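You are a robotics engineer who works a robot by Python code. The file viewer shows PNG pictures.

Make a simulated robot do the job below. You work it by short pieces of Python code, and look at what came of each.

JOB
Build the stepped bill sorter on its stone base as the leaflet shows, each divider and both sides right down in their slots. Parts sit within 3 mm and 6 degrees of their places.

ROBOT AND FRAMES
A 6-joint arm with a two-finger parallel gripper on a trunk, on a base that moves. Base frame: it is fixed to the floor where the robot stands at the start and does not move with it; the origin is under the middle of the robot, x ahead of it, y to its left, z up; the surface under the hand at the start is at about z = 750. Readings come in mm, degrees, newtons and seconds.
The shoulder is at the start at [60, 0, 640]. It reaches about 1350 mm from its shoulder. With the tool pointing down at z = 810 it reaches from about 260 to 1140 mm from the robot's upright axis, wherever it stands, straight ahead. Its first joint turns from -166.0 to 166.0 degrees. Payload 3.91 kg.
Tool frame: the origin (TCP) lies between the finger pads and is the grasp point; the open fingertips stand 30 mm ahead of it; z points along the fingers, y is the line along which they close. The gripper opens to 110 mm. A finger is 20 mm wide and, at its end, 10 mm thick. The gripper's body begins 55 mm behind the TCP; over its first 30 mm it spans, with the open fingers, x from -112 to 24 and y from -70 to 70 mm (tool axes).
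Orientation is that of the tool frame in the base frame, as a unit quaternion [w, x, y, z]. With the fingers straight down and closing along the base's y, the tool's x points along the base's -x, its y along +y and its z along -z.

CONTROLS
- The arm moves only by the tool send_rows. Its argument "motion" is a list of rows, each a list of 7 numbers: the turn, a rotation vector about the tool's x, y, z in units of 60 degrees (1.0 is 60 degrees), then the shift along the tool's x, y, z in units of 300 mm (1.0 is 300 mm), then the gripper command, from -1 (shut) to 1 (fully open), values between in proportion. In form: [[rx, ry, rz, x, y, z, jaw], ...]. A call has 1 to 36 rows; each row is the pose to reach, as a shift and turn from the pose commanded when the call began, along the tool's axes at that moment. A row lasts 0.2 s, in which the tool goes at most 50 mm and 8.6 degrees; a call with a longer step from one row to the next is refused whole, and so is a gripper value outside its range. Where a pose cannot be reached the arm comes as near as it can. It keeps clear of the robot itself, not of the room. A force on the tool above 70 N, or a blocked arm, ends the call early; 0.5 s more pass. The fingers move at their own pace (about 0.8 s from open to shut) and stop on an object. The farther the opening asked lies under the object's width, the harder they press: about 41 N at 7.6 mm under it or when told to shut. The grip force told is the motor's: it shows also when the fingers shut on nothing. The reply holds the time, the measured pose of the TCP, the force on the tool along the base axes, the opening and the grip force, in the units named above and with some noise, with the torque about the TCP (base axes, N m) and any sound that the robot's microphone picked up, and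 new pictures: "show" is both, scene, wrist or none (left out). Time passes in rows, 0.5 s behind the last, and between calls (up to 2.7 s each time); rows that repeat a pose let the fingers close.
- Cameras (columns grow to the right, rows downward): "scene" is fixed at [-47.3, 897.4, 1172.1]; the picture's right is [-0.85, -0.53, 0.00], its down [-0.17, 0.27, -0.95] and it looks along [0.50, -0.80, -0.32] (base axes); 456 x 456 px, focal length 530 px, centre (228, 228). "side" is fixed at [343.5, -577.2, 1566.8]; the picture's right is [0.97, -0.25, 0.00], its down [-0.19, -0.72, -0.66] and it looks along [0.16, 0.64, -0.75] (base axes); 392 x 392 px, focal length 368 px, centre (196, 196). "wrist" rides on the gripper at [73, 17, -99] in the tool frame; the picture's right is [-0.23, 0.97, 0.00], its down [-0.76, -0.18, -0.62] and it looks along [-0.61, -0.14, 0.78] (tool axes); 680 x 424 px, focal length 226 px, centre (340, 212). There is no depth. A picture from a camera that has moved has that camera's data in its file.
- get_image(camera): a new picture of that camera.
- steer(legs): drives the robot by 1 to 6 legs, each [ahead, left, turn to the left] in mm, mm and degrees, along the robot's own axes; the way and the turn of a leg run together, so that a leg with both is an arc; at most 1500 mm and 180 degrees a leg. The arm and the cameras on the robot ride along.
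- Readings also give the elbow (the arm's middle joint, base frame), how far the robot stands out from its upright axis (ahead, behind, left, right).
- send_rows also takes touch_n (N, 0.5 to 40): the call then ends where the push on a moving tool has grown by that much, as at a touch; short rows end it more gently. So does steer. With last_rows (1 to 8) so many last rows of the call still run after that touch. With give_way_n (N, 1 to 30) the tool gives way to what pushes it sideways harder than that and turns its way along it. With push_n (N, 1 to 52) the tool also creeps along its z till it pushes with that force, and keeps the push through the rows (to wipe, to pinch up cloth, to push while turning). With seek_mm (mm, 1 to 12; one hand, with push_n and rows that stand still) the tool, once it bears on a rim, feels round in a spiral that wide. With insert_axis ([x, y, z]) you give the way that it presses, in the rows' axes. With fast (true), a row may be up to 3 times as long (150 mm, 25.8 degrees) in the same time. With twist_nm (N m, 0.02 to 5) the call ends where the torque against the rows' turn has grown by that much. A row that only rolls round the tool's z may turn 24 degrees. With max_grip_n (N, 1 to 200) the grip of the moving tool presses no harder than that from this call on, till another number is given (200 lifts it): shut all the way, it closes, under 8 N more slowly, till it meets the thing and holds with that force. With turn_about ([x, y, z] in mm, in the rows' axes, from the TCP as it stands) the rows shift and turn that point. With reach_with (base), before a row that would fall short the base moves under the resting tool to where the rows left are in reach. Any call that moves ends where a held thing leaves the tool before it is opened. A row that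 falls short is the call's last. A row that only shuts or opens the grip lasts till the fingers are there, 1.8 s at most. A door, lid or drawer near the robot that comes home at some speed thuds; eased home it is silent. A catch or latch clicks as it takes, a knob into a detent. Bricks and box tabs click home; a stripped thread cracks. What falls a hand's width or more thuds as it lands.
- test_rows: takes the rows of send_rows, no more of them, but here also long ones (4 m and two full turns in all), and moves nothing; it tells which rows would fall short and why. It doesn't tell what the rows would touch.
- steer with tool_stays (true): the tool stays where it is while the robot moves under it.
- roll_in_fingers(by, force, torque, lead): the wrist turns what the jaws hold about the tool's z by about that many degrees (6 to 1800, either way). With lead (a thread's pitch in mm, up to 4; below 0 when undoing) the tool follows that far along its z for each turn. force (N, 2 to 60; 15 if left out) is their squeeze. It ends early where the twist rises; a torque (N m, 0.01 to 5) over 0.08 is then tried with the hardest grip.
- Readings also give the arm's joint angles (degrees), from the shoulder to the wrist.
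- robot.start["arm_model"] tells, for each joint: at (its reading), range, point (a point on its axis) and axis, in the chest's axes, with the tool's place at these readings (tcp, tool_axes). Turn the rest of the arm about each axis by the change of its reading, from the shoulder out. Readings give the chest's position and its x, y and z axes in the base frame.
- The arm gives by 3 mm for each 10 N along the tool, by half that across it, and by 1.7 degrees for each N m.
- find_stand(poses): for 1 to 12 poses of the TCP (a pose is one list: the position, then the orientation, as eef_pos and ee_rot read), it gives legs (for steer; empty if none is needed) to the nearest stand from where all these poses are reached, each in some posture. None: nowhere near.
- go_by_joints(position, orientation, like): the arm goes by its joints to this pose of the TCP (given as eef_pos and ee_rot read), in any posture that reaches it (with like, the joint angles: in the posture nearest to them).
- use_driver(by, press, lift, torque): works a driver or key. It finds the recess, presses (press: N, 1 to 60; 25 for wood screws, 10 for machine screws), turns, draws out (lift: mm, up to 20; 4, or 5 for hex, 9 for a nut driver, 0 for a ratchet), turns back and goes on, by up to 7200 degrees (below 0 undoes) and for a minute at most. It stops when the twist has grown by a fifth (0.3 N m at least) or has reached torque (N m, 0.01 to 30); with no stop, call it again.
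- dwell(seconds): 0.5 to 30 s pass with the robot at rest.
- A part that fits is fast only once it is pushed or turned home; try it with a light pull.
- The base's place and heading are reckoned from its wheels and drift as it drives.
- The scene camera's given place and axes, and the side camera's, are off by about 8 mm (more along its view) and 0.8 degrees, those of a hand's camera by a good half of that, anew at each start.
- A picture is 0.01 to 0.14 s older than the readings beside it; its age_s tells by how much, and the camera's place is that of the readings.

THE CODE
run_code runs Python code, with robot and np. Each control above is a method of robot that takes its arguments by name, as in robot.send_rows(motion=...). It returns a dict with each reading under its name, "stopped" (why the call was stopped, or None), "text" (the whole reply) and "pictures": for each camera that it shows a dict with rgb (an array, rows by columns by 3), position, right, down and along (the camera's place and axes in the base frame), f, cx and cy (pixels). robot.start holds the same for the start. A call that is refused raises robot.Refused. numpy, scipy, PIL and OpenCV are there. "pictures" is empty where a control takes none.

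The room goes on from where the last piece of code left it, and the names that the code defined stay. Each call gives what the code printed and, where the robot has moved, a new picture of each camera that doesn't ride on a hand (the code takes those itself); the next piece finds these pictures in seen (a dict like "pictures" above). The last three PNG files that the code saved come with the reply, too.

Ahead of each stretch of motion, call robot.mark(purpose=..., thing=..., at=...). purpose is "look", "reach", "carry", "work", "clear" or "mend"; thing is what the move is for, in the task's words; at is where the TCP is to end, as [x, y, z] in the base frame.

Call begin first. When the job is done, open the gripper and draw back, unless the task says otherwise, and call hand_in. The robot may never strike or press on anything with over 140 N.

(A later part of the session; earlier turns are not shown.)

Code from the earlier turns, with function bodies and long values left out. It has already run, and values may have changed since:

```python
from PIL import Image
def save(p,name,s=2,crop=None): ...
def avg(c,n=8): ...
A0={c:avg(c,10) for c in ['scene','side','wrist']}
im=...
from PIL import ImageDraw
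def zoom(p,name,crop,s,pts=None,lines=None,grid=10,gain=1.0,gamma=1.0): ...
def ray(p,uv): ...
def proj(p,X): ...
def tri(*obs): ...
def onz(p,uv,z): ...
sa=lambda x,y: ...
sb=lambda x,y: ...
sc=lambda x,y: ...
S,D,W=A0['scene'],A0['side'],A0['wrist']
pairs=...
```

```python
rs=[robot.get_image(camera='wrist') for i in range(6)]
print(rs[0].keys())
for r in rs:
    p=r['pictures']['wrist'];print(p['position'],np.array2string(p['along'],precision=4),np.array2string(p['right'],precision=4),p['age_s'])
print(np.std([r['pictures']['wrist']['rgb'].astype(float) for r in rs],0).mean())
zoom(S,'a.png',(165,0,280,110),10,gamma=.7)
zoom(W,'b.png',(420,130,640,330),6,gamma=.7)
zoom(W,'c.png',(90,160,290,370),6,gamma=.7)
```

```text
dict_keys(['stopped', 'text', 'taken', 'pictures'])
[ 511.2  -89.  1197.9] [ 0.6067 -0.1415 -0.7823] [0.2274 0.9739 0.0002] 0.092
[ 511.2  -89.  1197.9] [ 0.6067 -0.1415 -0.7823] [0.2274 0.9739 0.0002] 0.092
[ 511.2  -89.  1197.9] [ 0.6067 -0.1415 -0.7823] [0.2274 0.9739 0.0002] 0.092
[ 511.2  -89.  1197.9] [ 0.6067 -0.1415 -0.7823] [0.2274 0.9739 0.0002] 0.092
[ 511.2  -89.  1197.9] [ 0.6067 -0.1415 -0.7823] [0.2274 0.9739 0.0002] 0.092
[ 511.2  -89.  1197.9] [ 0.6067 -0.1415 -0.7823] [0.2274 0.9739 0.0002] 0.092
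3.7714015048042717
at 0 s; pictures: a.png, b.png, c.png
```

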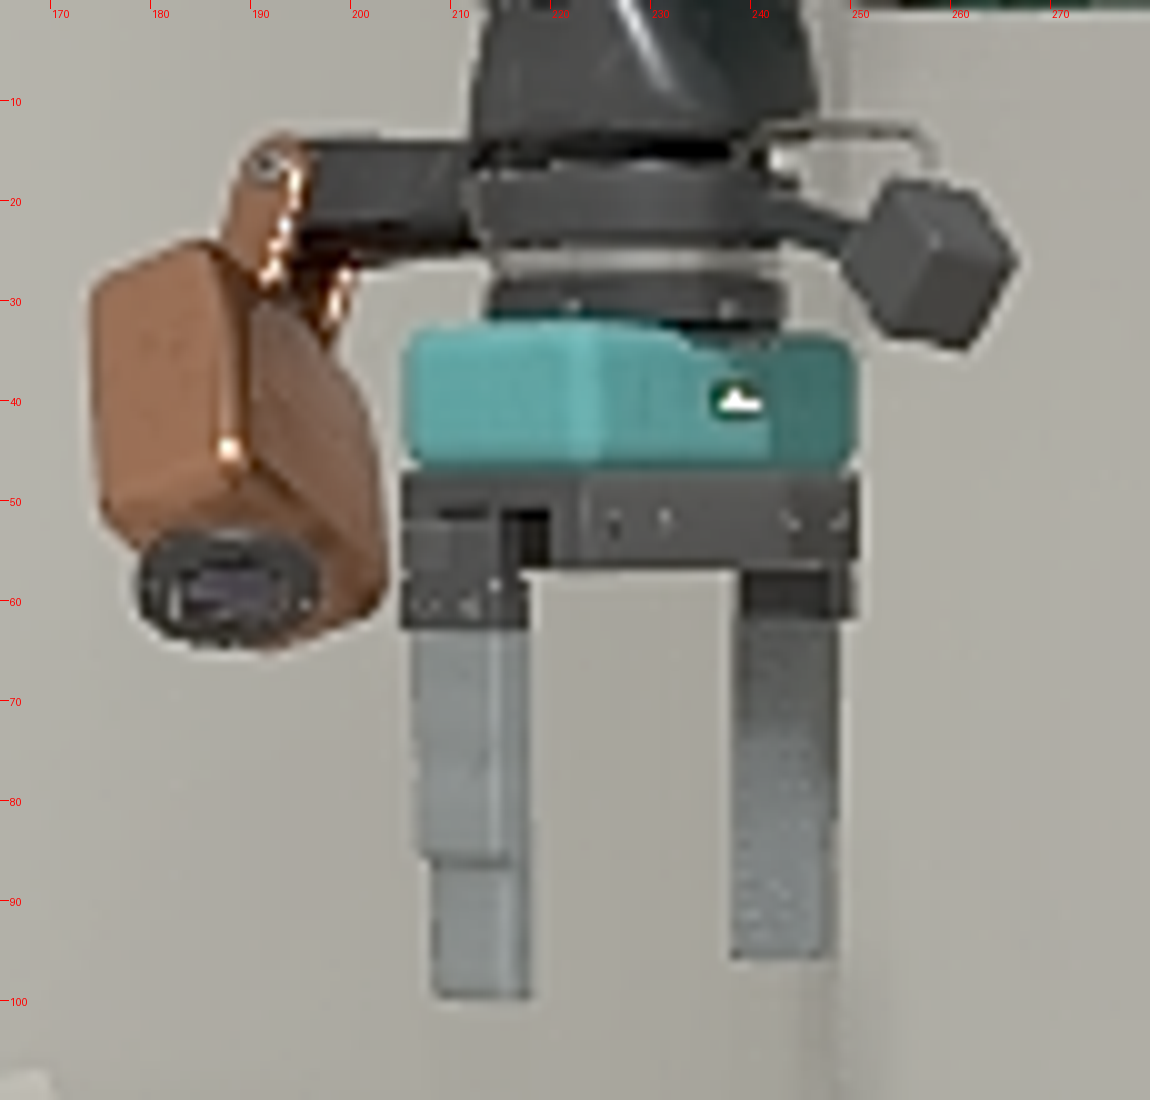

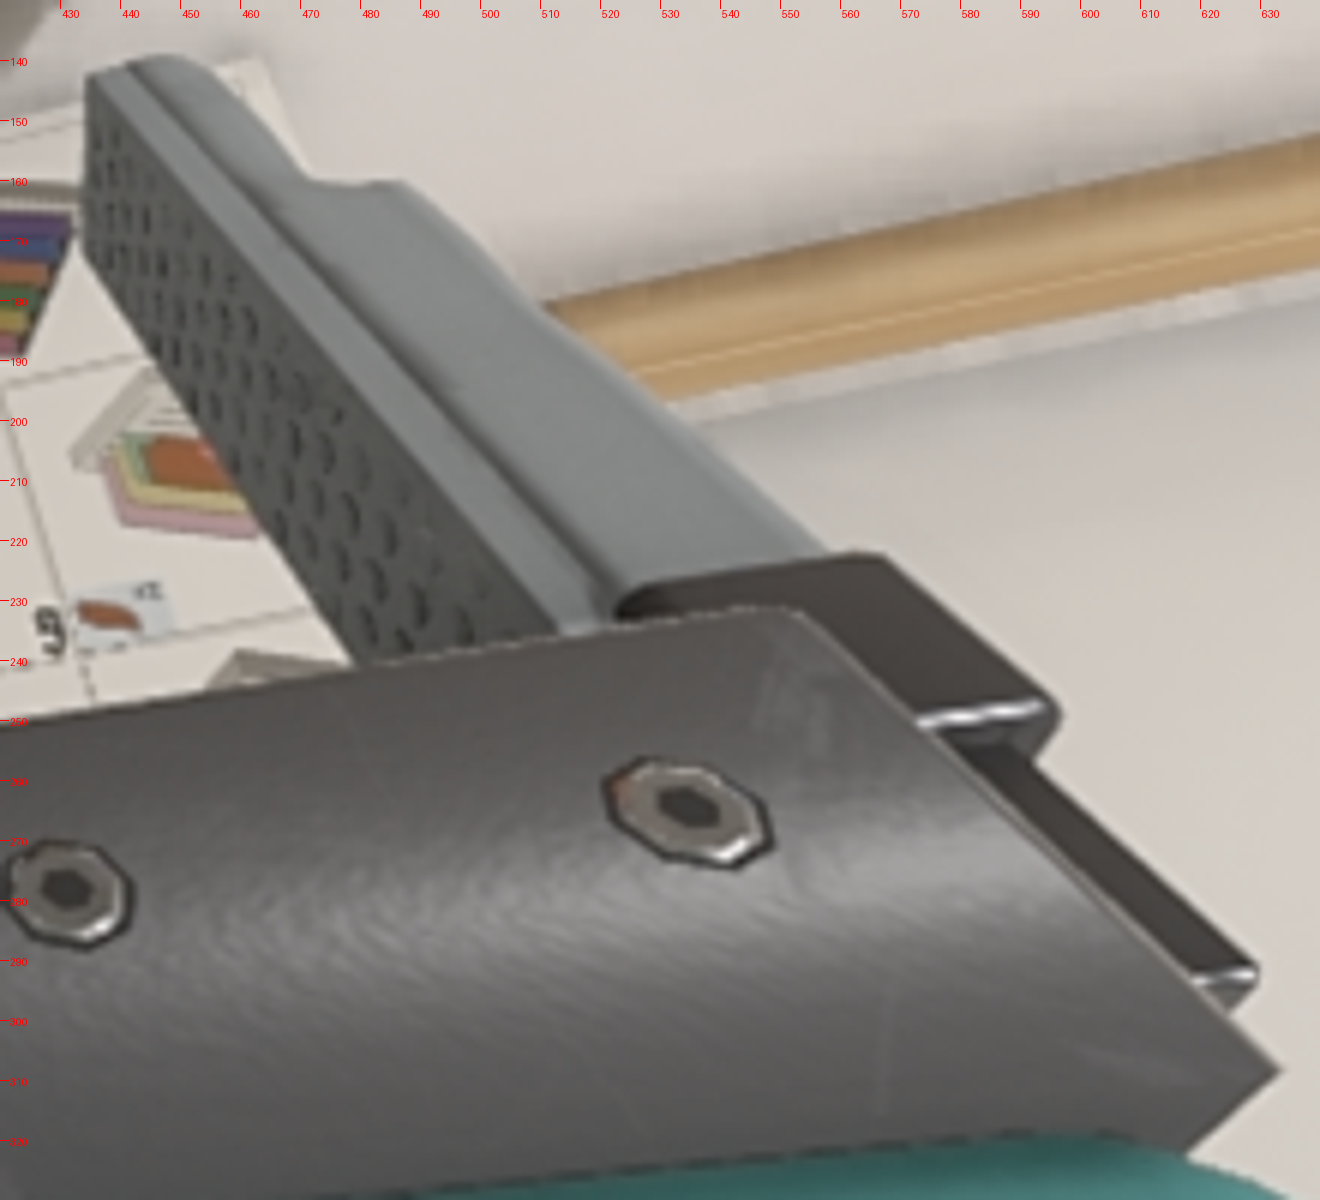

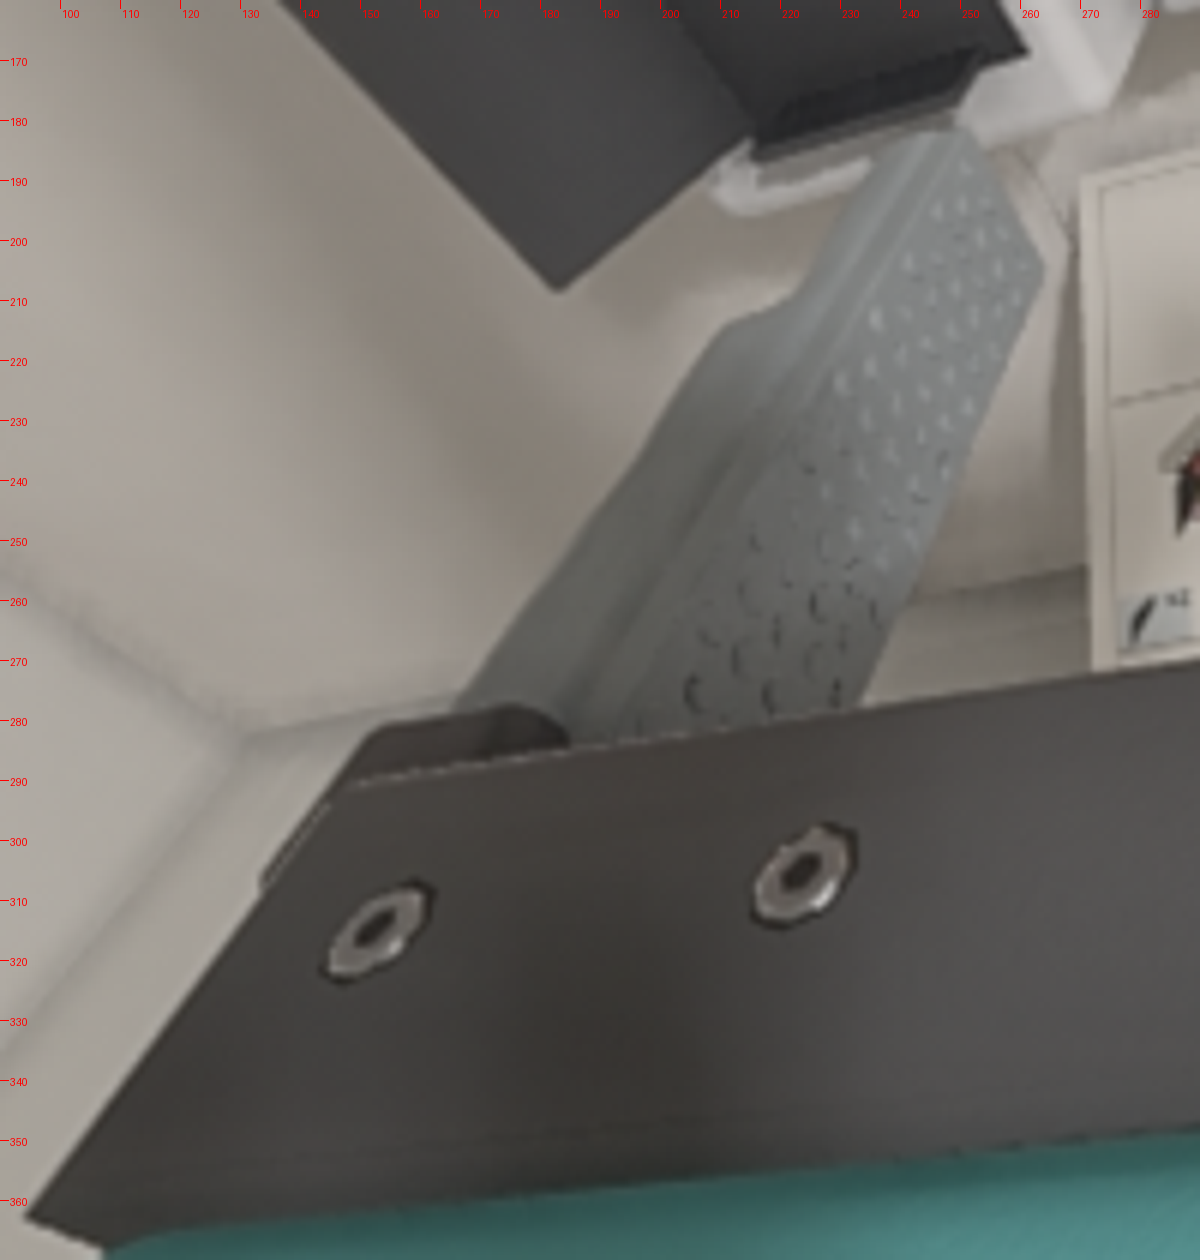

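```python
from scipy.spatial.transform import Rotation as Rot, Slerp
def q2R(q): return Rot.from_quat([q[1],q[2],q[3],q[0]]).as_matrix()
R0=q2R(robot.start['ee_rot']);p0=np.array(robot.start['eef_pos'])
Wt=dict(W);Wt['position']=R0.T@(W['position']-p0)
for k in ['right','down','along']:Wt[k]=R0.T@W[k]
print({k:np.round(Wt[k],4).tolist() for k in ['position','right','down','along']})
def onplane(p,uv,n,c):
    o,d=ray(p,uv);n=np.array(n,float);return o+d*(c-o@n)/(d@n)
wb=lambda x,y:(420+x/6,130+y/6); wc=lambda x,y:(90+x/6,160+y/6)
for nm,uv in dict(tipin=wb(87,74),tipout=wb(190,57),step0=wb(310,180),step1=wb(398,181),mid=wb(540,305),top=wb(828,553),blk=wb(880,555),inTop=wb(565,635),
  Ltipin=wc(962,128),Ltipout=wc(905,135),Lstep0=wc(795,295),Lstep1=wc(725,325),Lmid=wc(640,455),Ltop=wc(452,708),Lblk=wc(375,730)).items():
    print(nm,onplane(Wt,uv,[1,0,0],10))
print('far',onplane(Wt,wb(83,252),[1,0,0],-10),onplane(Wt,wc(1046,268),[1,0,0],-10))
print(proj(Wt,[[10,55,30],[-10,55,30],[10,-55,30],[-10,-55,30]]),wb(87,74),wb(83,252),wc(962,128),wc(1046,268))
s3=lambda x,y:(x/3,y/3)
print('counter armF',tri((S,s3(880,583)),(D,s3(570,787))))
print('counter topF',tri((S,s3(935,492)),(D,s3(610,862))))
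print('counter tray',tri((S,s3(957,402)),(D,s3(675,963))))
print('leaf TL',tri((S,s3(168,374)),(D,s3(997,324))))
print('leaf BL',tri((S,s3(358,748)),(D,s3(810,590))))
```

```text
{'position': [72.5969, 18.7, -98.355], 'right': [-0.2274, 0.9739, -0.0007], 'down': [-0.7605, -0.178, -0.6244], 'along': [-0.6083, -0.1415, 0.7811]}
tipin [10.   61.4  31.48]
tipout [10.  70.7 30.4]
step0 [10.   70.26  3.89]
step1 [10.   75.68  1.14]
mid [ 10.    75.75 -17.91]
top [ 10.    76.01 -43.68]
blk [ 10.    78.02 -44.37]
inTop [ 10.    61.43 -46.53]
Ltipin [ 10.   -57.19  32.23]
Ltipout [ 10.   -64.62  33.53]
Lstep0 [ 10.   -65.29   4.43]
Lstep1 [ 10.   -71.39   1.58]
Lmid [ 10.   -70.67 -16.05]
Ltop [ 10.   -71.69 -41.02]
Lblk [ 10.   -77.33 -41.94]
far [-10.    61.41  31.21] [-10.   -56.38  32.08]
[[424.11 145.73]
 [424.15 174.95]
 [252.34 182.45]
 [265.36 206.07]] (434.5, 142.33333333333334) (433.8333333333333, 172.0) (250.33333333333334, 181.33333333333334) (264.33333333333337, 204.66666666666666)
counter armF (array([ 435.97, -157.45,  861.66]), [1.6, 1.6])
counter topF (array([ 437.92, -251.22,  914.71]), [4.5, 4.5])
counter tray (array([ 454.76, -344.29,  969.54]), [2.0, 2.0])
leaf TL (array([ 880.26,  107.24, 1013.31]), [1.7, 1.7])
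leaf BL (array([743.61,  79.36, 741.47]), [3.9, 3.9])
at 0 s; pictures: none, as the robot has not moved
```

```python
def Rh(h):
    h=np.radians(h);x=np.array([np.cos(h),np.sin(h),0]);z=np.array([0,0,-1.]);return np.stack([x,np.cross(z,x),z],1)
cmd={'p':p0.copy(),'R':Rh(180),'w':110.}
LOG=[];V={}
jaw=lambda w:float(np.clip(w/55-1,-1,1))
def mkrows(poses):
    rows=[]
    for p,R,w in poses:
        rv=Rot.from_matrix(cmd['R'].T@R).as_rotvec(degrees=True)/60
        t=cmd['R'].T@(np.array(p)-cmd['p'])/300
        rows.append([float(v) for v in list(rv)+list(t)]+[jaw(w)])
    return rows
def report(r):
    Rm=q2R(r['ee_rot'])
    print('t',r['t'],'stop',r['stopped'],'pos',r['eef_pos'],'d',np.array(r['eef_pos'])-cmd['p'],'drot',Rot.from_matrix(Rm@cmd['R'].T).as_rotvec(degrees=True),'F',r['force'],'M',r['moment'],'w',r['grip_width'],r['grip_force'],
      {k:v for k,v in r.items() if k not in robot.start})
def send(poses,**kw):
    global last
    r=robot.send_rows(motion=mkrows(poses),show='none',**kw)
    p,R,w=poses[-1];cmd.update(p=np.array(p,float),R=R.copy(),w=w)
    last=r;LOG.append((dict(cmd),r));report(r)
    return r
def path(pts,R1=None,w1=None,step=42,rstep=7.5,rad=25,rspan=(0,1),wspan=(0,1),nmin=2):
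    """smooth path through pts (corners rounded), eased at both ends"""
    P=[cmd['p']]+[np.array(q,float) for q in pts];Q=[P[0]]
    for i in range(1,len(P)-1):
        a,b,c=P[i-1],P[i],P[i+1];rr=rad[i-1] if hasattr(rad,'__len__') else rad
        la,lc=np.linalg.norm(a-b),np.linalg.norm(c-b)
        A=b+(a-b)/la*min(rr,la*.5);C=b+(c-b)/lc*min(rr*1.5,lc*.5)
        for t in np.linspace(0,1,15):Q.append((1-t)**2*A+2*t*(1-t)*b+t*t*C)
    Q.append(P[-1]);Q=np.array(Q);L=np.r_[0,np.cumsum(np.linalg.norm(np.diff(Q,axis=0),axis=1)+1e-9)]
    R1=cmd['R'] if R1 is None else R1;w1=cmd['w'] if w1 is None else w1
    rv=Rot.from_matrix(cmd['R'].T@R1).as_rotvec();ang=np.degrees(np.linalg.norm(rv))
    fr=lambda s,sp:np.clip((s-sp[0])/(sp[1]-sp[0]),0,1)
    ss=np.linspace(0,1,401);cost=np.maximum(np.diff(ss)*L[-1]/step,np.diff(fr(ss,rspan))*ang/rstep)+1e-9;C=np.r_[0,np.cumsum(cost)]
    n=max(nmin,int(np.ceil(C[-1]+1.5)))
    while True:
        v=np.minimum(1,np.minimum(np.arange(1,n+1),np.arange(n,0,-1))/2.5)
        if v.sum()>=C[-1]:break
        n+=1
    out=[]
    for c in np.cumsum(v)/v.sum()*C[-1]:
        s=np.interp(c,C,ss)
        out.append((np.array([np.interp(s*L[-1],L,Q[:,k]) for k in range(3)]),cmd['R']@Rot.from_rotvec(rv*fr(s,rspan)).as_matrix(),cmd['w']+(w1-cmd['w'])*fr(s,wspan)))
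    return out
def shot(name,n=6,fixed=True):
    V[name]={'wrist':avg('wrist',n),'r':last,'cmd':dict(cmd)}
    if fixed:
        for c in ['scene','side']:V[name][c]=avg(c,n)
    return V[name]['wrist']
V['start']=dict(A0,r=robot.start,cmd=dict(cmd))
ps=path([[549.5,-8.7,935]],Rh(272.6),24)
print(len(ps),robot.test_rows(motion=mkrows(ps))['text'])
robot.mark(purpose='reach',thing='pink divider',at=[549.5,-8.7,868])
r=send(ps);print(r['text'])
w=shot('pinkhover');save(w,'a.png',2)
```

```text
14 every row is in reach
t 4.2 stop None pos [550.4, -7.1, 934.1] d [ 0.9  1.6 -0.9] drot [ 0.32  0.17 -0.17] F [-1.0, 0.3, -0.3] M [-0.03, 0.01, 0.03] w 23.3 0.1 {"joints allow a turn about the tool's z of": [260.0, -70.0]}
t: 4.2
eef_pos: [550.4, -7.1, 934.1]
ee_rot: [-0.001, 0.722, -0.692, -0.003]
force: [-1.0, 0.3, -0.3]
moment: [-0.03, 0.01, 0.03]
grip_width: 23.3
grip_force: 0.1
joint angles: [0.9, -9.7, 0.0, 114.0, 0.2, 75.7, -93.4]
elbow: [5.5, -1.4, 1231.8]
joints allow a turn about the tool's z of: [260.0, -70.0]
robot x, y, heading: [4.5, -2.1, 0.3]
stands out: [607.0, 305.0, 305.0, 305.0]
chest position: [61.1, -0.9, 638.0]
chest axes: [[1.0, 0.0, -0.0021], [0.0, 1.0, 0.0], [0.0021, 0.0, 1.0]]
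at 4 s; pictures: scene, side, a.png
```

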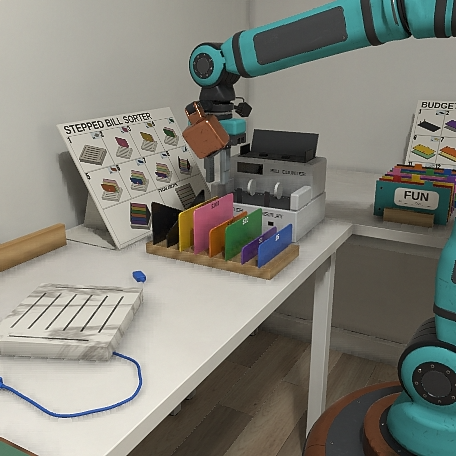

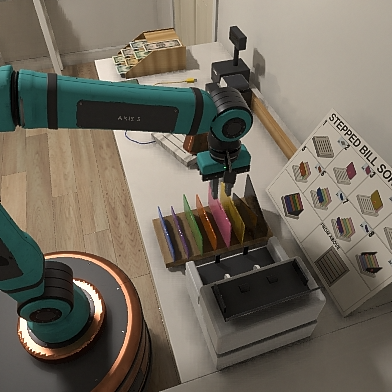

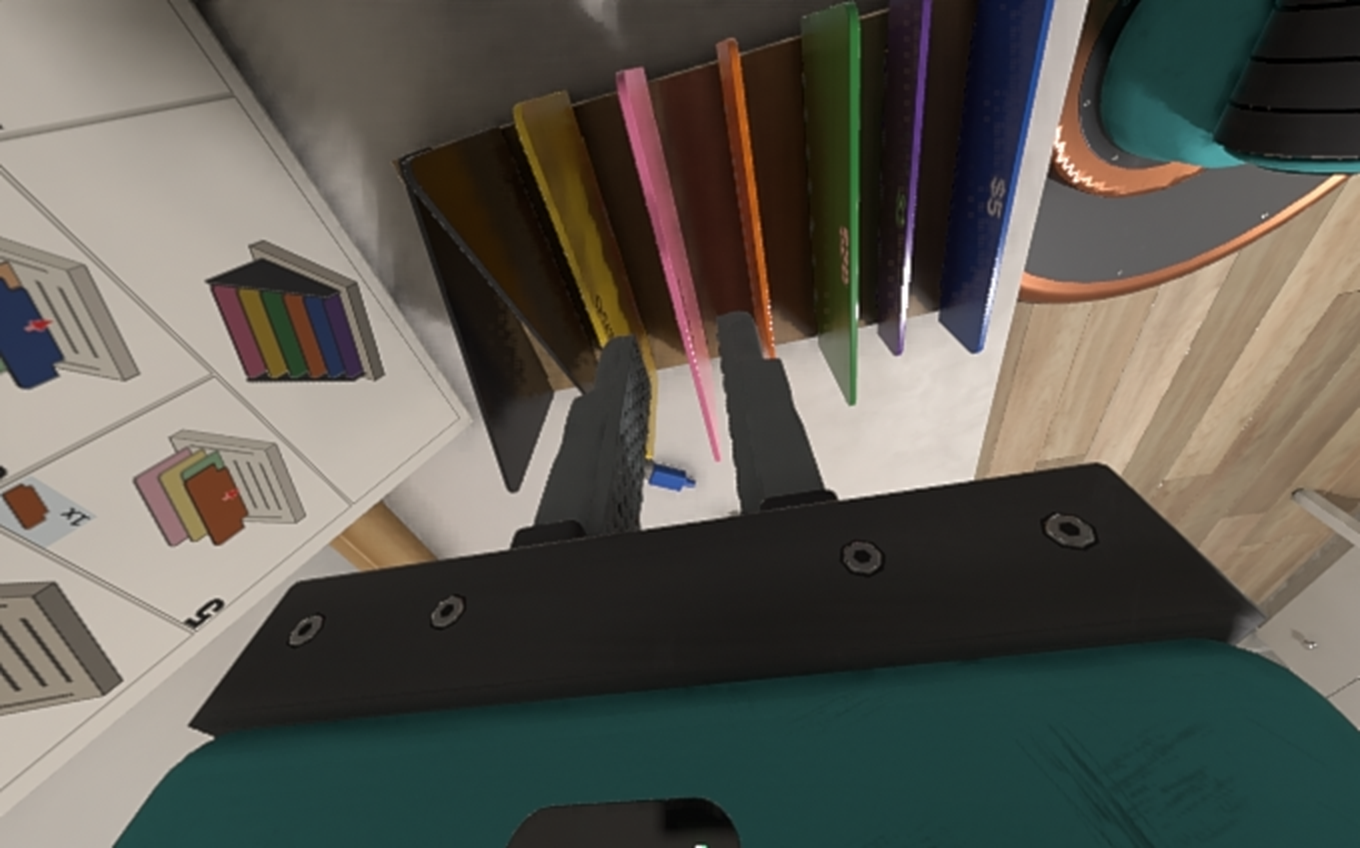

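```python
def intool(p,r):
    R=q2R(r['ee_rot']);o=dict(p);o['position']=R.T@(p['position']-np.array(r['eef_pos']))
    for k in ['right','down','along']:o[k]=R.T@p[k]
    return o
t=intool(w,last);print({k:np.round(t[k],4).tolist() for k in ['position','right','down','along']})
zoom(w,'a.png',(185,0,405,150),7,gamma=.6)
zoom(w,'b.png',(235,130,405,275),8,gamma=.7)
zoom(w,'c.png',(380,0,550,220),6,gamma=.7)
```

```text
{'position': [72.1185, 18.7657, -98.5633], 'right': [-0.2271, 0.9738, -0.0002], 'down': [-0.7623, -0.1779, -0.6222], 'along': [-0.606, -0.1411, 0.7828]}
at 4 s; pictures: a.png, b.png, c.png
```

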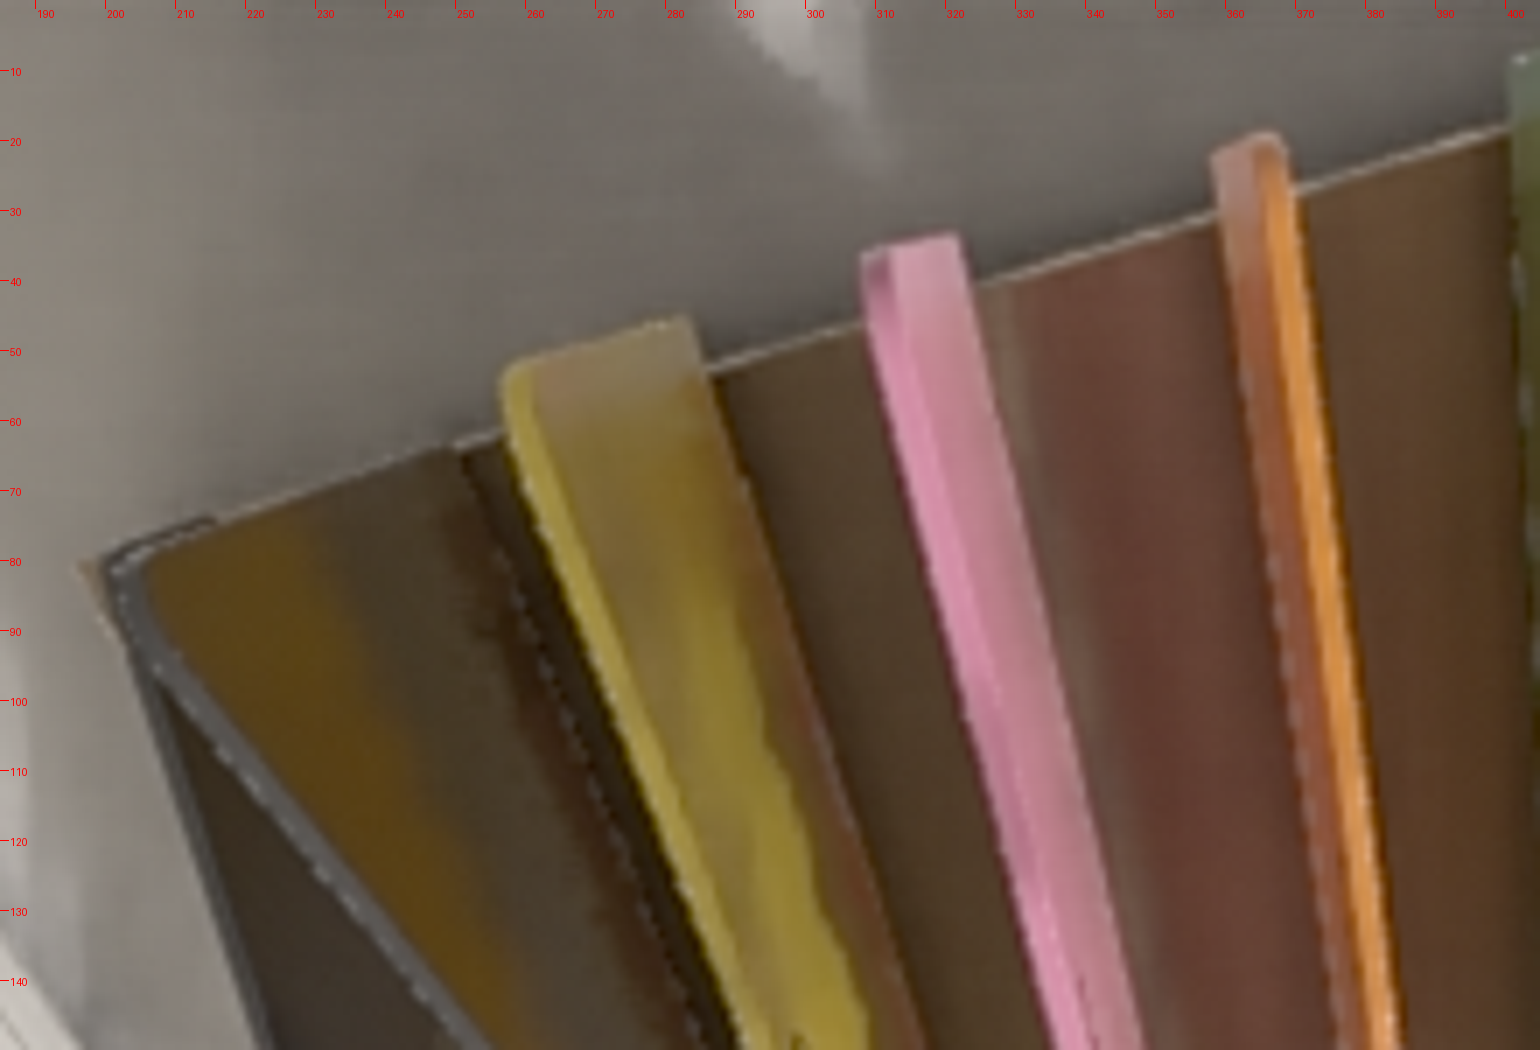

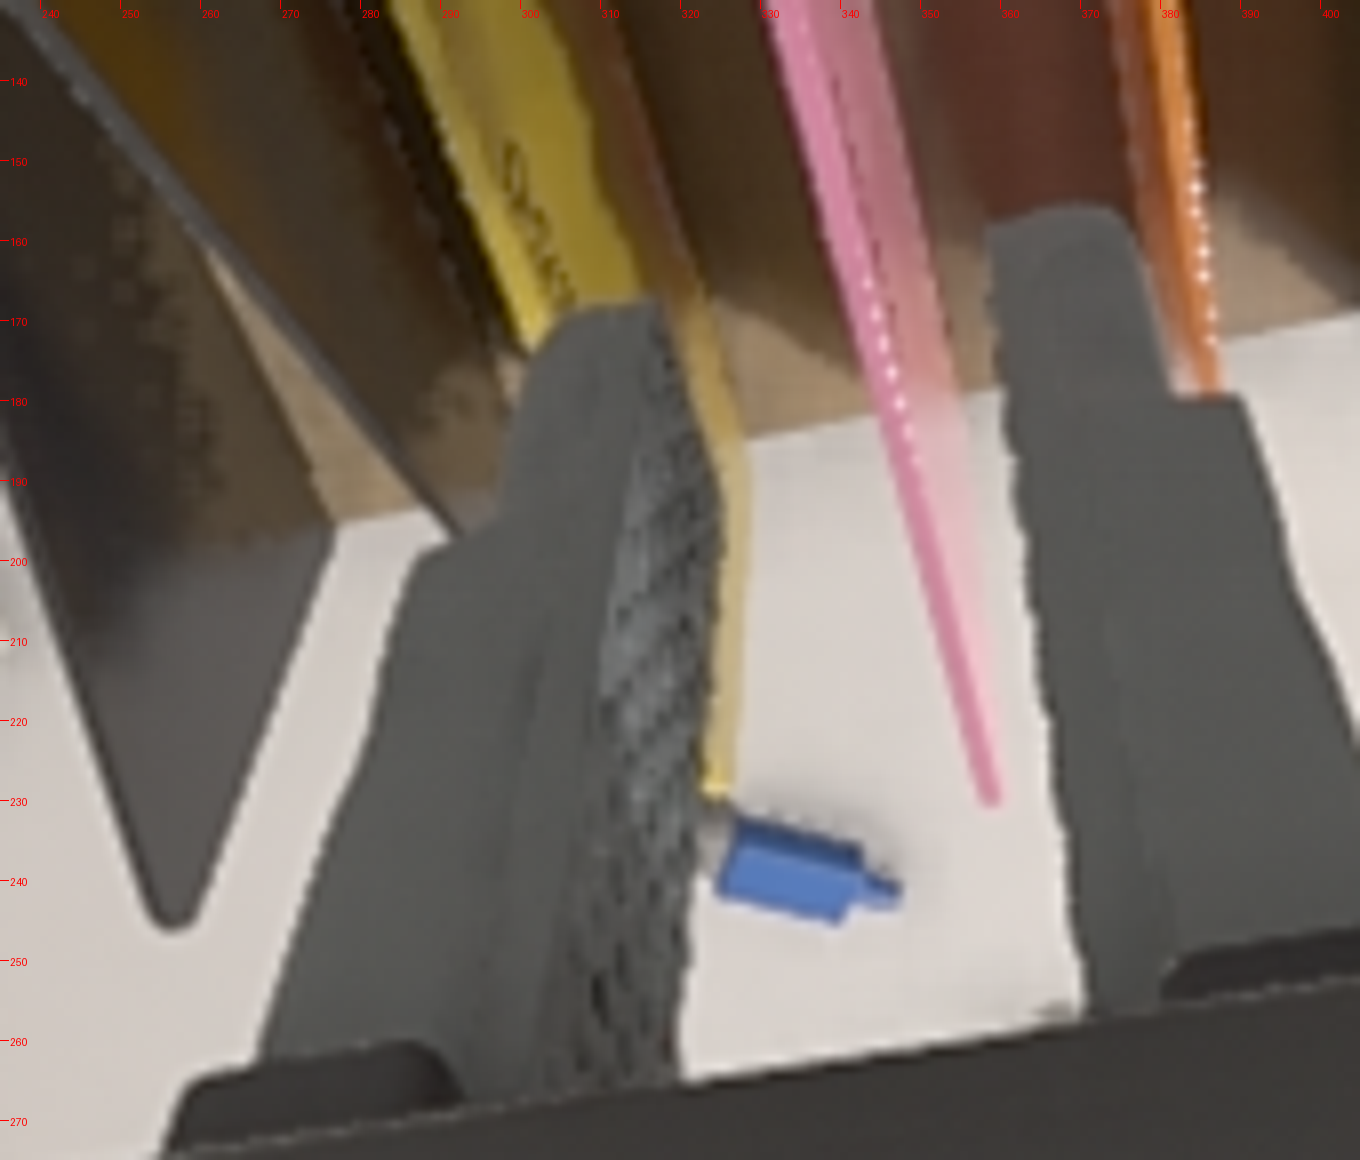

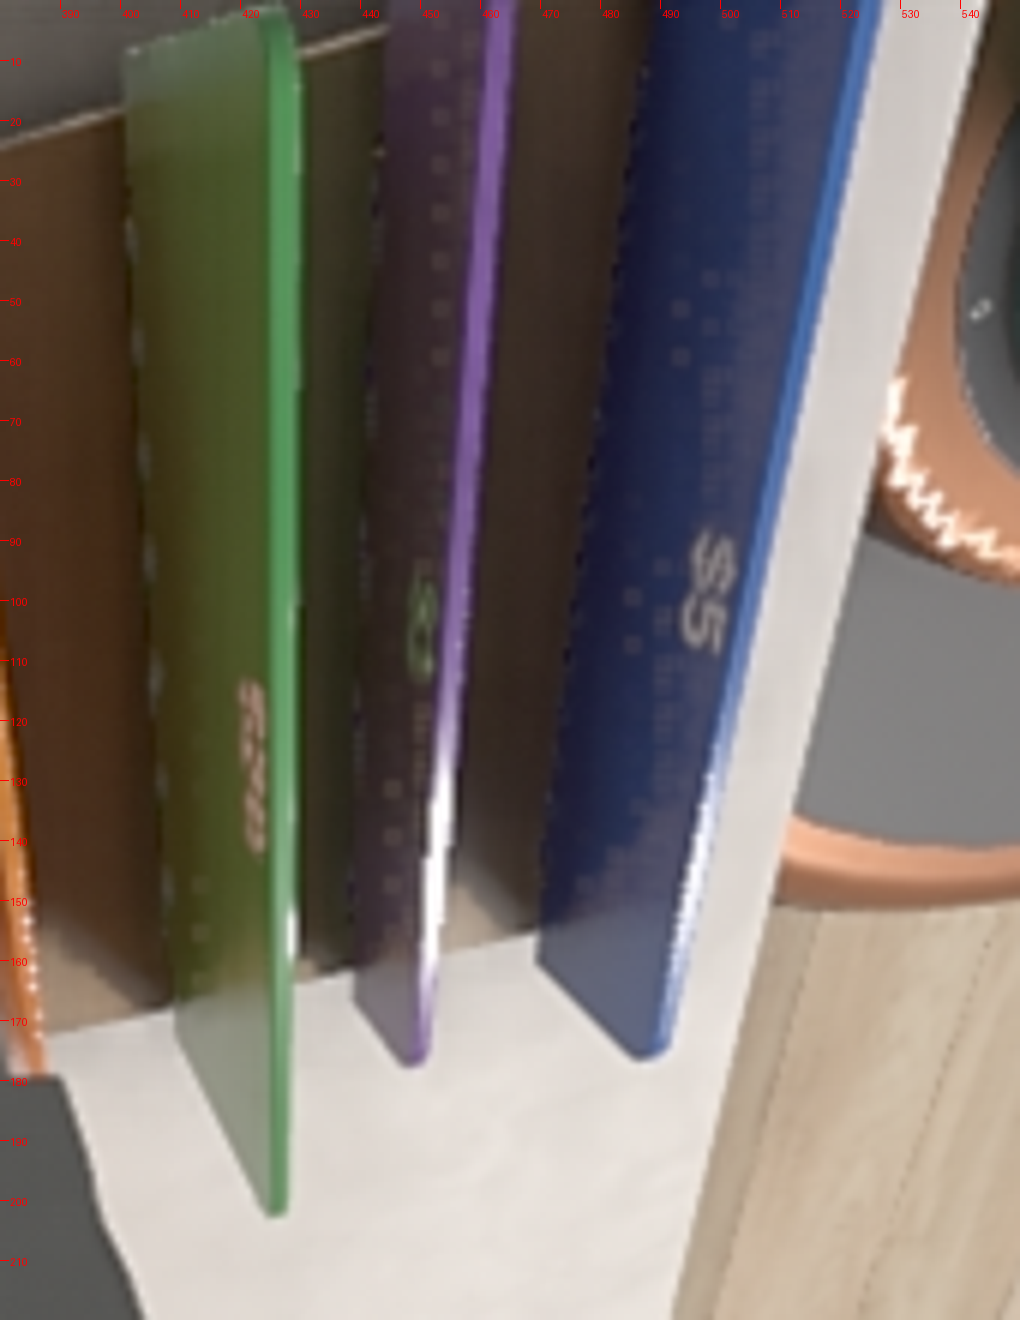

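```python
from scipy.optimize import least_squares
NAMES=['blue','purple','green','orange','pink','yellow','S1','S2']
RANK=dict(pink=0,yellow=1,green=2,orange=3,blue=4,purple=5)
PR={}  # name:(prior, sigma)
def addp(k,v,s): PR[k]=(np.atleast_1d(np.array(v,float)),np.ones(np.size(v))*s)
for c,st,sr in [('scene',8,.8),('side',8,.8),('wrist',4,.5)]:
    addp(c+'_t',[0,0,0],st);addp(c+'_r',[0,0,0],sr);addp(c+'_f',0,.01);addp(c+'_k',0,.03)
addp('rack',[531,-10,768,2.6],20);addp('rpitch',36,1);addp('hw',78.5,3);addp('h0',98,4);addp('dh',12.5,1);addp('rdim',[148,74.5],4)
addp('shw',74,3);addp('sh',[99,31],4)
addp('base',[568,381,771,26],20);addp('pitch',27,1);addp('sl',60.5,2);addp('ssl',60.5,2);addp('sy',84,2);addp('bdim',[92,97,25],3)
for n in NAMES:addp('o_'+n,[0,0,0],np.array([.2,.4,.6]))
X={k:v[0].copy() for k,v in PR.items()}
def fr(f,a,b,z):
    c,s=np.cos(np.radians(f[3])),np.sin(np.radians(f[3]));return np.array([f[0]+c*a-s*b,f[1]+s*a+c*b,f[2]+z])
def hgt(X,n): return X['h0'][0]-X['dh'][0]*RANK[n]
def rp(X,n,da,b,z,rk='rack'):
    o=X['o_'+n];return fr(X[rk],(NAMES.index(n)-3.5)*X['rpitch'][0]+o[0]+da+z*np.radians(o[2]),b+o[1],z)
def cam(X,view,c):
    p=V[view][c];B=np.stack([p['right'],p['down'],p['along']],1)
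    U,_,Vt=np.linalg.svd(B);B=U@Vt
    pos=p['position']+B@X[c+'_t'];B=B@Rot.from_rotvec(X[c+'_r'],degrees=True).as_matrix()
    if c=='wrist' and 'v_'+view in X:
        e=X['v_'+view];E=Rot.from_rotvec(e[3:],degrees=True).as_matrix();pos=pos+e[:3];B=E@B
    return dict(rgb=p['rgb'],position=pos,right=B[:,0],down=B[:,1],along=B[:,2],f=p['f']*(1+X[c+'_f'][0]),cx=p['cx'],cy=p['cy'],k=X[c+'_k'][0])
def proj(p,Xw):
    v=np.asarray(Xw,float)-p['position']; z=v@p['along'];x=(v@p['right'])/z;y=(v@p['down'])/z;g=1+p.get('k',0)*(x*x+y*y)
    return np.stack([p['cx']+p['f']*x*g,p['cy']+p['f']*y*g],-1)
def ray(p,uv):
    xd,yd=(uv[0]-p['cx'])/p['f'],(uv[1]-p['cy'])/p['f'];x,y=xd,yd
    for i in range(12):
        g=1+p.get('k',0)*(x*x+y*y);x,y=xd/g,yd/g
    d=p['along']+p['right']*x+p['down']*y
    return np.array(p['position'],float),d/np.linalg.norm(d)
V['tool']={'wrist':dict(Wt,position=np.array([72.4,18.73,-98.45]),right=np.array([-.2273,.9738,0]),down=np.array([-.7614,-.178,-.6233]),along=np.array([-.6072,-.1413,.782]))}
OBS=[]
def ob(view,c,uv,fn,s=.5,tag=''):OBS.append((view,c,np.array(uv,float),fn,s,tag))
top=lambda n,sg,db=0,dz=0:(lambda X:rp(X,n,0,sg*(X['hw'][0]-db),hgt(X,n)-dz))
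bot=lambda n,sg,da:(lambda X:rp(X,n,da,sg*X['hw'][0],0))
slot=lambda i,sg:(lambda X:fr(X['base'],(2.5-i)*X['pitch'][0],sg*X['sl'][0],0))
sslot=lambda sa_,sg:(lambda X:fr(X['base'],sa_*X['ssl'][0],sg*X['sy'][0],0))
bc=lambda a,b,z=0:(lambda X:fr(X['base'],a*X['bdim'][0],b*X['bdim'][1],-z*X['bdim'][2]))
rc=lambda a,b:(lambda X:fr(X['rack'],a*X['rdim'][0],b*X['rdim'][1],0))
fn={}
for i in range(6):fn['s%dR'%i]=slot(i,-1);fn['s%dL'%i]=slot(i,1)
fn.update(RsB=sslot(1,-1),RsF=sslot(-1,-1),LsB=sslot(1,1),LsF=sslot(-1,1),cFR=bc(-1,-1),cFL=bc(-1,1),cBR=bc(1,-1),cFRb=bc(-1,-1,1),
 pinkL=top('pink',1),pinkR=top('pink',-1),yelL=top('yellow',1),orL=top('orange',1),orR=top('orange',-1),grL=top('green',1),grR=top('green',-1),puL=top('purple',1),puR=top('purple',-1),blL=top('blue',1),blR=top('blue',-1),
 S1tall=lambda X:rp(X,'S1',0,-X['shw'][0],X['sh'][0]),S1short=lambda X:rp(X,'S1',0,X['shw'][0],X['sh'][1]),S2tall=lambda X:rp(X,'S2',0,X['shw'][0],X['sh'][0]),rackFL=rc(-1,1),rackFR=rc(-1,-1))
for k,(a,b) in pairs.items():
    ob('start','scene',a,fn[k],.5,k);ob('start','side',b,fn[k],1.2 if k in('pinkR','orR','grR','puR','blR','S1tall') else .5,k)
wa=lambda x,y:(335+x/7,y/7);wb2=lambda x,y:(570+x/9,y/9)
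for uv,f,tg in [(wa(96,222),top('orange',-1),'orR'),(wa(168,476),top('pink',-1),'pinkR'),(wa(1138,150),top('pink',1,.4,2.2),'pinkL'),(wa(1073,404),top('yellow',1,.4,2.2),'yelL'),(wa(208,680),top('yellow',-1),'yelR'),
   (wa(135,412),bot('pink',-1,-1.5),'pinkRb'),(wa(172,596),bot('yellow',-1,-1.5),'yelRb'),(wa(275,967),rc(1,-1),'rackBR'),
   (wb2(735,535),slot(0,-1),'s0R'),(wb2(739,380),slot(1,-1),'s1R'),(wb2(749,211),slot(2,-1),'s2R'),(wb2(756,30),slot(3,-1),'s3R'),(wb2(561,594),sslot(1,-1),'RsB'),(wb2(469,803),bc(1,-1),'cBR')]:
    ob('start','wrist',uv,f,.5,tg)
ha=lambda x,y:(185+x/7,y/7);hb=lambda x,y:(235+x/8,130+y/8);hc=lambda x,y:(380+x/6,y/6)
for uv,f,tg in [(ha(876,250),top('pink',-1),'pinkR'),(ha(960,231),bot('pink',-1,-1.5),'pinkRb'),(ha(511,366),top('yellow',-1),'yelR'),(ha(690,314),bot('yellow',-1,-1.5),'yelRb'),
  (ha(1268,131),top('orange',-1),'orR'),(ha(1210,152),bot('orange',-1,1.5),'orRb'),(ha(77,563),rc(1,-1),'rackBR'),
  (hb(991,808),top('pink',1,1,1.3),'pinkL'),(hb(716,800),top('yellow',1,1,1.3),'yelL'),
  (hc(123,50),bot('green',-1,1.5),'grRb'),(hc(276,1218),top('green',1,.9,1.5),'grL'),(hc(174,1038),bot('green',1,1.5),'grLb'),
  (hc(418,1067),top('purple',1,.8,1.7),'puL'),(hc(353,1003),bot('purple',1,1.5),'puLb'),(hc(653,1058),top('blue',1,.8,1.7),'blL'),(hc(535,963),bot('blue',1,1.5),'blLb')]:
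    ob('pinkhover','wrist',uv,f,.5,tg)
addp('fing',[10,0,30],np.array([.3,.5,.5]))
fg=lambda sx,sy,w:(lambda X:np.array([sx*X['fing'][0],sy*(w/2+X['fing'][1]),X['fing'][2]]))
for uv,f in [(wb(87,74),fg(1,1,110)),(wb(83,252),fg(-1,1,110)),(wc(962,128),fg(1,-1,110)),(wc(1046,268),fg(-1,-1,110)),(hb(985,228),fg(1,1,23.5)),(hb(660,297),fg(1,-1,23.5)),(hb(722,490),fg(-1,-1,23.5))]:
    ob('tool','wrist',uv,f,.7,'finger')
VS=np.array([.3,.3,.3,.08,.08,.08])
for v in ['start','pinkhover']:addp('v_'+v,np.zeros(6),VS)
LIN=[]  # (view,cam,pts Nx2, fn->(A,B), sigma, tag)
def undist(p,uv):
    d=(uv-[p['cx'],p['cy']])/p['f'];x=d.copy()
    for i in range(6):x=d/(1+p['k']*(x*x).sum(1,keepdims=True))
    return x
def resid(X,split=False):
    C={};out=[]
    def gc(v,c):
        if (v,c) not in C:C[v,c]=cam(X,v,c)
        return C[v,c]
    for v,c,uv,f,s,tg in OBS: out.append((proj(gc(v,c),f(X))-uv)/s)
    for v,c,uv,f,s,tg in LIN:
        p=gc(v,c);A,B=f(X);n=np.cross(A-p['position'],B-p['position']);n=np.array([n@p['right'],n@p['down'],n@p['along']]);n/=np.hypot(n[0],n[1])
        out.append((undist(p,uv)@n[:2]+n[2])*p['f']/s)
    return out if split else np.concatenate(out)
def solve(keys=None,show=None):
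    global X,SD
    for k in PR:X.setdefault(k,PR[k][0].copy())
    keys=keys or list(PR);idx=np.cumsum([0]+[len(PR[k][0]) for k in keys])
    mu=np.concatenate([PR[k][0] for k in keys]);sg=np.concatenate([PR[k][1] for k in keys])
    def un(z):
        x=mu+sg*z;Y=dict(X);Y.update({k:x[idx[i]:idx[i+1]] for i,k in enumerate(keys)});return Y
    def F(z):
        r=resid(un(z));return np.r_[np.sign(r)*np.sqrt(8*(np.sqrt(1+r*r/4)-1)),z]
    s=least_squares(F,(np.concatenate([X[k] for k in keys])-mu)/sg,max_nfev=15,ftol=1e-5,diff_step=None)
    X=un(s.x);sd=np.sqrt(np.diag(np.linalg.inv(s.jac.T@s.jac)))*sg
    SD={k:sd[idx[i]:idx[i+1]] for i,k in enumerate(keys)}
    print('rms',np.sqrt(np.mean(resid(X)**2)))
    for k in (keys if show is None else show):print(k,np.array2string(X[k],precision=3),np.array2string(SD[k],precision=3))
solve()
for o,r_ in zip(OBS,resid(X,True)):
    if np.abs(r_).max()>1.8:print(o[0],o[1],o[5],r_*o[4])
```

```text
rms 0.6761814369646376
scene_t [-5.349  6.203 -2.65 ] [4.368 3.402 6.581]
scene_r [ 0.119 -0.141 -0.129] [0.165 0.222 0.145]
scene_f [0.001] [0.007]
scene_k [-0.005] [0.018]
side_t [-5.503 -7.438  0.01 ] [4.224 3.856 6.509]
side_r [0.087 0.164 0.52 ] [0.218 0.243 0.235]
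side_f [0.001] [0.007]
side_k [0.003] [0.03]
wrist_t [-3.091  1.071  5.839] [0.485 0.569 1.074]
wrist_r [ 0.288  0.295 -0.116] [0.182 0.179 0.136]
wrist_f [0.01] [0.005]
wrist_k [0.005] [0.003]
rack [532.764   1.603 769.603   2.887] [0.514 0.639 1.722 0.195]
rpitch [36.189] [0.218]
hw [79.74] [0.429]
h0 [93.854] [0.758]
dh [12.176] [0.152]
rdim [147.503  73.042] [0.861 0.613]
shw [74.055] [0.938]
sh [94.84  28.974] [1.088 1.168]
base [569.326 392.977 770.93   25.85 ] [1.48  2.544 1.883 0.235]
pitch [27.239] [0.198]
sl [60.87] [0.464]
ssl [60.396] [0.5]
sy [83.624] [0.649]
bdim [92.155 96.688 25.941] [0.63  0.749 1.012]
o_blue [-0.    -0.058  0.032] [0.19  0.334 0.469]
o_purple [-0.038  0.051 -0.098] [0.186 0.334 0.512]
o_green [ 0.034 -0.22   0.231] [0.179 0.27  0.341]
o_orange [ 0.099 -0.261  0.126] [0.182 0.247 0.322]
o_pink [-0.079 -0.052  0.081] [0.181 0.24  0.211]
o_yellow [ 0.038  0.187 -0.056] [0.186 0.247 0.269]
o_S1 [ 0.001  0.195 -0.069] [0.197 0.381 0.503]
o_S2 [-0.003 -0.085 -0.04 ] [0.198 0.389 0.467]
fing [ 9.546  0.624 29.939] [0.167 0.241 0.495]
v_start [ 0.101  0.073 -0.009  0.038 -0.038  0.002] [0.288 0.289 0.296 0.072 0.071 0.073]
v_pinkhover [-0.1   -0.097  0.009 -0.049  0.004  0.017] [0.287 0.289 0.296 0.074 0.075 0.073]
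start side cFRb [-0.12  1.26]
start side pinkR [0.22 2.36]
start scene rackFL [ 0.15 -1.09]
start wrist orR [1.54 0.17]
tool wrist finger [0.38 1.62]
at 4 s; pictures: none, as the robot has not moved
```

```python
def toolpose(X,view):
    p=cam(X,view,'wrist');t=cam(X,'tool','wrist')
    B=lambda q:np.stack([q['right'],q['down'],q['along']],1)
    R=B(p)@B(t).T;return p['position']-R@t['position'],R
def tp(view,q):
    def f(X):
        p,R=toolpose(X,view);return p+R@np.array(q,float)
    return f
sg_=lambda x,y:(165+x/10,y/10)
new=[('scene',sg_(431,998),[-9.3,64,30]),('scene',sg_(533,998),[9.6,55.5,30]),('scene',sg_(731,958),[-9.6,-55.5,30]),('scene',sg_(833,957),[9.3,-64,30]),
('side',sc(717,378),[9.6,55.5,30]),('side',sc(785,370),[-9.6,55.5,30]),('side',sc(915,673),[0,-65,29])]
for c,uv,q in new:
    print(c,proj(cam(X,'start',c),tp('start',q)(X))-uv);ob('start',c,uv,tp('start',q),.7,'fing')
solve()
for n in NAMES:print(n,rp(X,n,0,0,hgt(X,n) if n in RANK else 62))
print(toolpose(X,'pinkhover'))
```

```text
scene [ 1.01 -1.62]
scene [ 0.58 -1.49]
scene [ 0.17 -1.44]
scene [-0.98 -1.23]
side [0.69 0.29]
side [-0.13 -0.21]
side [-0.19 -0.36]
rms 0.6904195416532091
scene_t [-4.164  5.824 -1.538] [4.178 3.237 6.445]
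scene_r [ 0.202 -0.19  -0.087] [0.15  0.212 0.123]
scene_f [-0.] [0.006]
scene_k [-0.01] [0.017]
side_t [-4.349 -6.412  1.356] [2.851 2.568 6.073]
side_r [0.193 0.1   0.505] [0.159 0.176 0.205]
side_f [-0.] [0.006]
side_k [0.003] [0.029]
wrist_t [-3.012  1.039  5.449] [0.472 0.56  1.05 ]
wrist_r [ 0.155  0.259 -0.109] [0.164 0.172 0.132]
wrist_f [0.007] [0.005]
wrist_k [0.004] [0.002]
rack [532.682   1.231 771.454   2.881] [0.496 0.61  1.536 0.188]
rpitch [36.123] [0.209]
hw [79.553] [0.408]
h0 [93.835] [0.748]
dh [12.175] [0.151]
rdim [147.277  72.937] [0.827 0.596]
shw [74.056] [0.907]
sh [95.062 29.176] [1.049 1.145]
base [568.944 392.763 772.844  25.9  ] [1.438 2.291 1.676 0.221]
pitch [27.249] [0.191]
sl [60.939] [0.44]
ssl [60.424] [0.486]
sy [83.725] [0.609]
bdim [92.172 96.79  25.919] [0.603 0.701 1.01 ]
o_blue [-0.005 -0.071  0.003] [0.19  0.334 0.468]
o_purple [-0.041  0.048 -0.113] [0.186 0.334 0.512]
o_green [ 0.05  -0.224  0.213] [0.178 0.269 0.342]
o_orange [ 0.107 -0.241  0.137] [0.182 0.247 0.322]
o_pink [-0.079 -0.045  0.042] [0.181 0.239 0.209]
o_yellow [ 0.031  0.186 -0.123] [0.185 0.247 0.268]
o_S1 [ 0.005  0.204 -0.025] [0.197 0.38  0.497]
o_S2 [-0.002 -0.084 -0.026] [0.198 0.389 0.463]
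fing [ 9.572  0.765 29.681] [0.166 0.228 0.469]
v_start [ 0.138  0.062 -0.118  0.03  -0.042 -0.017] [0.283 0.287 0.29  0.072 0.071 0.072]
v_pinkhover [-0.137 -0.083  0.119 -0.042  0.014  0.032] [0.283 0.287 0.291 0.074 0.074 0.072]
blue [406.41  -5.19 816.59]
purple [442.38  -3.26 804.41]
green [478.89  -1.7  840.94]
orange [514.9    0.1  828.76]
pink [550.71   2.09 865.29]
yellow [586.65   4.13 853.11]
S1 [622.84   5.97 833.45]
S2 [658.93   7.5  833.45]
(array([550.12,  -7.1 , 934.17]), array([[ 0.04, -1.  , -0.  ],
       [-1.  , -0.04,  0.  ],
       [-0.  ,  0.  , -1.  ]]))
at 4 s; pictures: none, as the robot has not moved
```

```python
off=np.array([.7,1.6,-.8])
g=rp(X,'pink',0,0,hgt(X,'pink')-5)
robot.mark(purpose='reach',thing='pink divider',at=g.tolist())
r=send(path([g-off+[0,0,45],g-off],Rh(273.0),24,step=25,rad=15,rspan=(0,.5)))
w=shot('pinkat');save(w,'a.png',2)
print(g,toolpose(X,'pinkat')[0])
```

```text
t 5.7 stop None pos [548.7, 2.4, 861.2] d [-1.31  1.91  0.11] drot [-0.32 -0.01 -0.08] F [-0.3, -1.1, -0.5] M [-0.01, 0.0, -0.01] w 23.3 0.0 {"joints allow a turn about the tool's z of": [260.0, -80.0]}
[550.71   2.09 860.29] [550.25   2.72 862.17]
at 6 s; pictures: scene, side, a.png
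```

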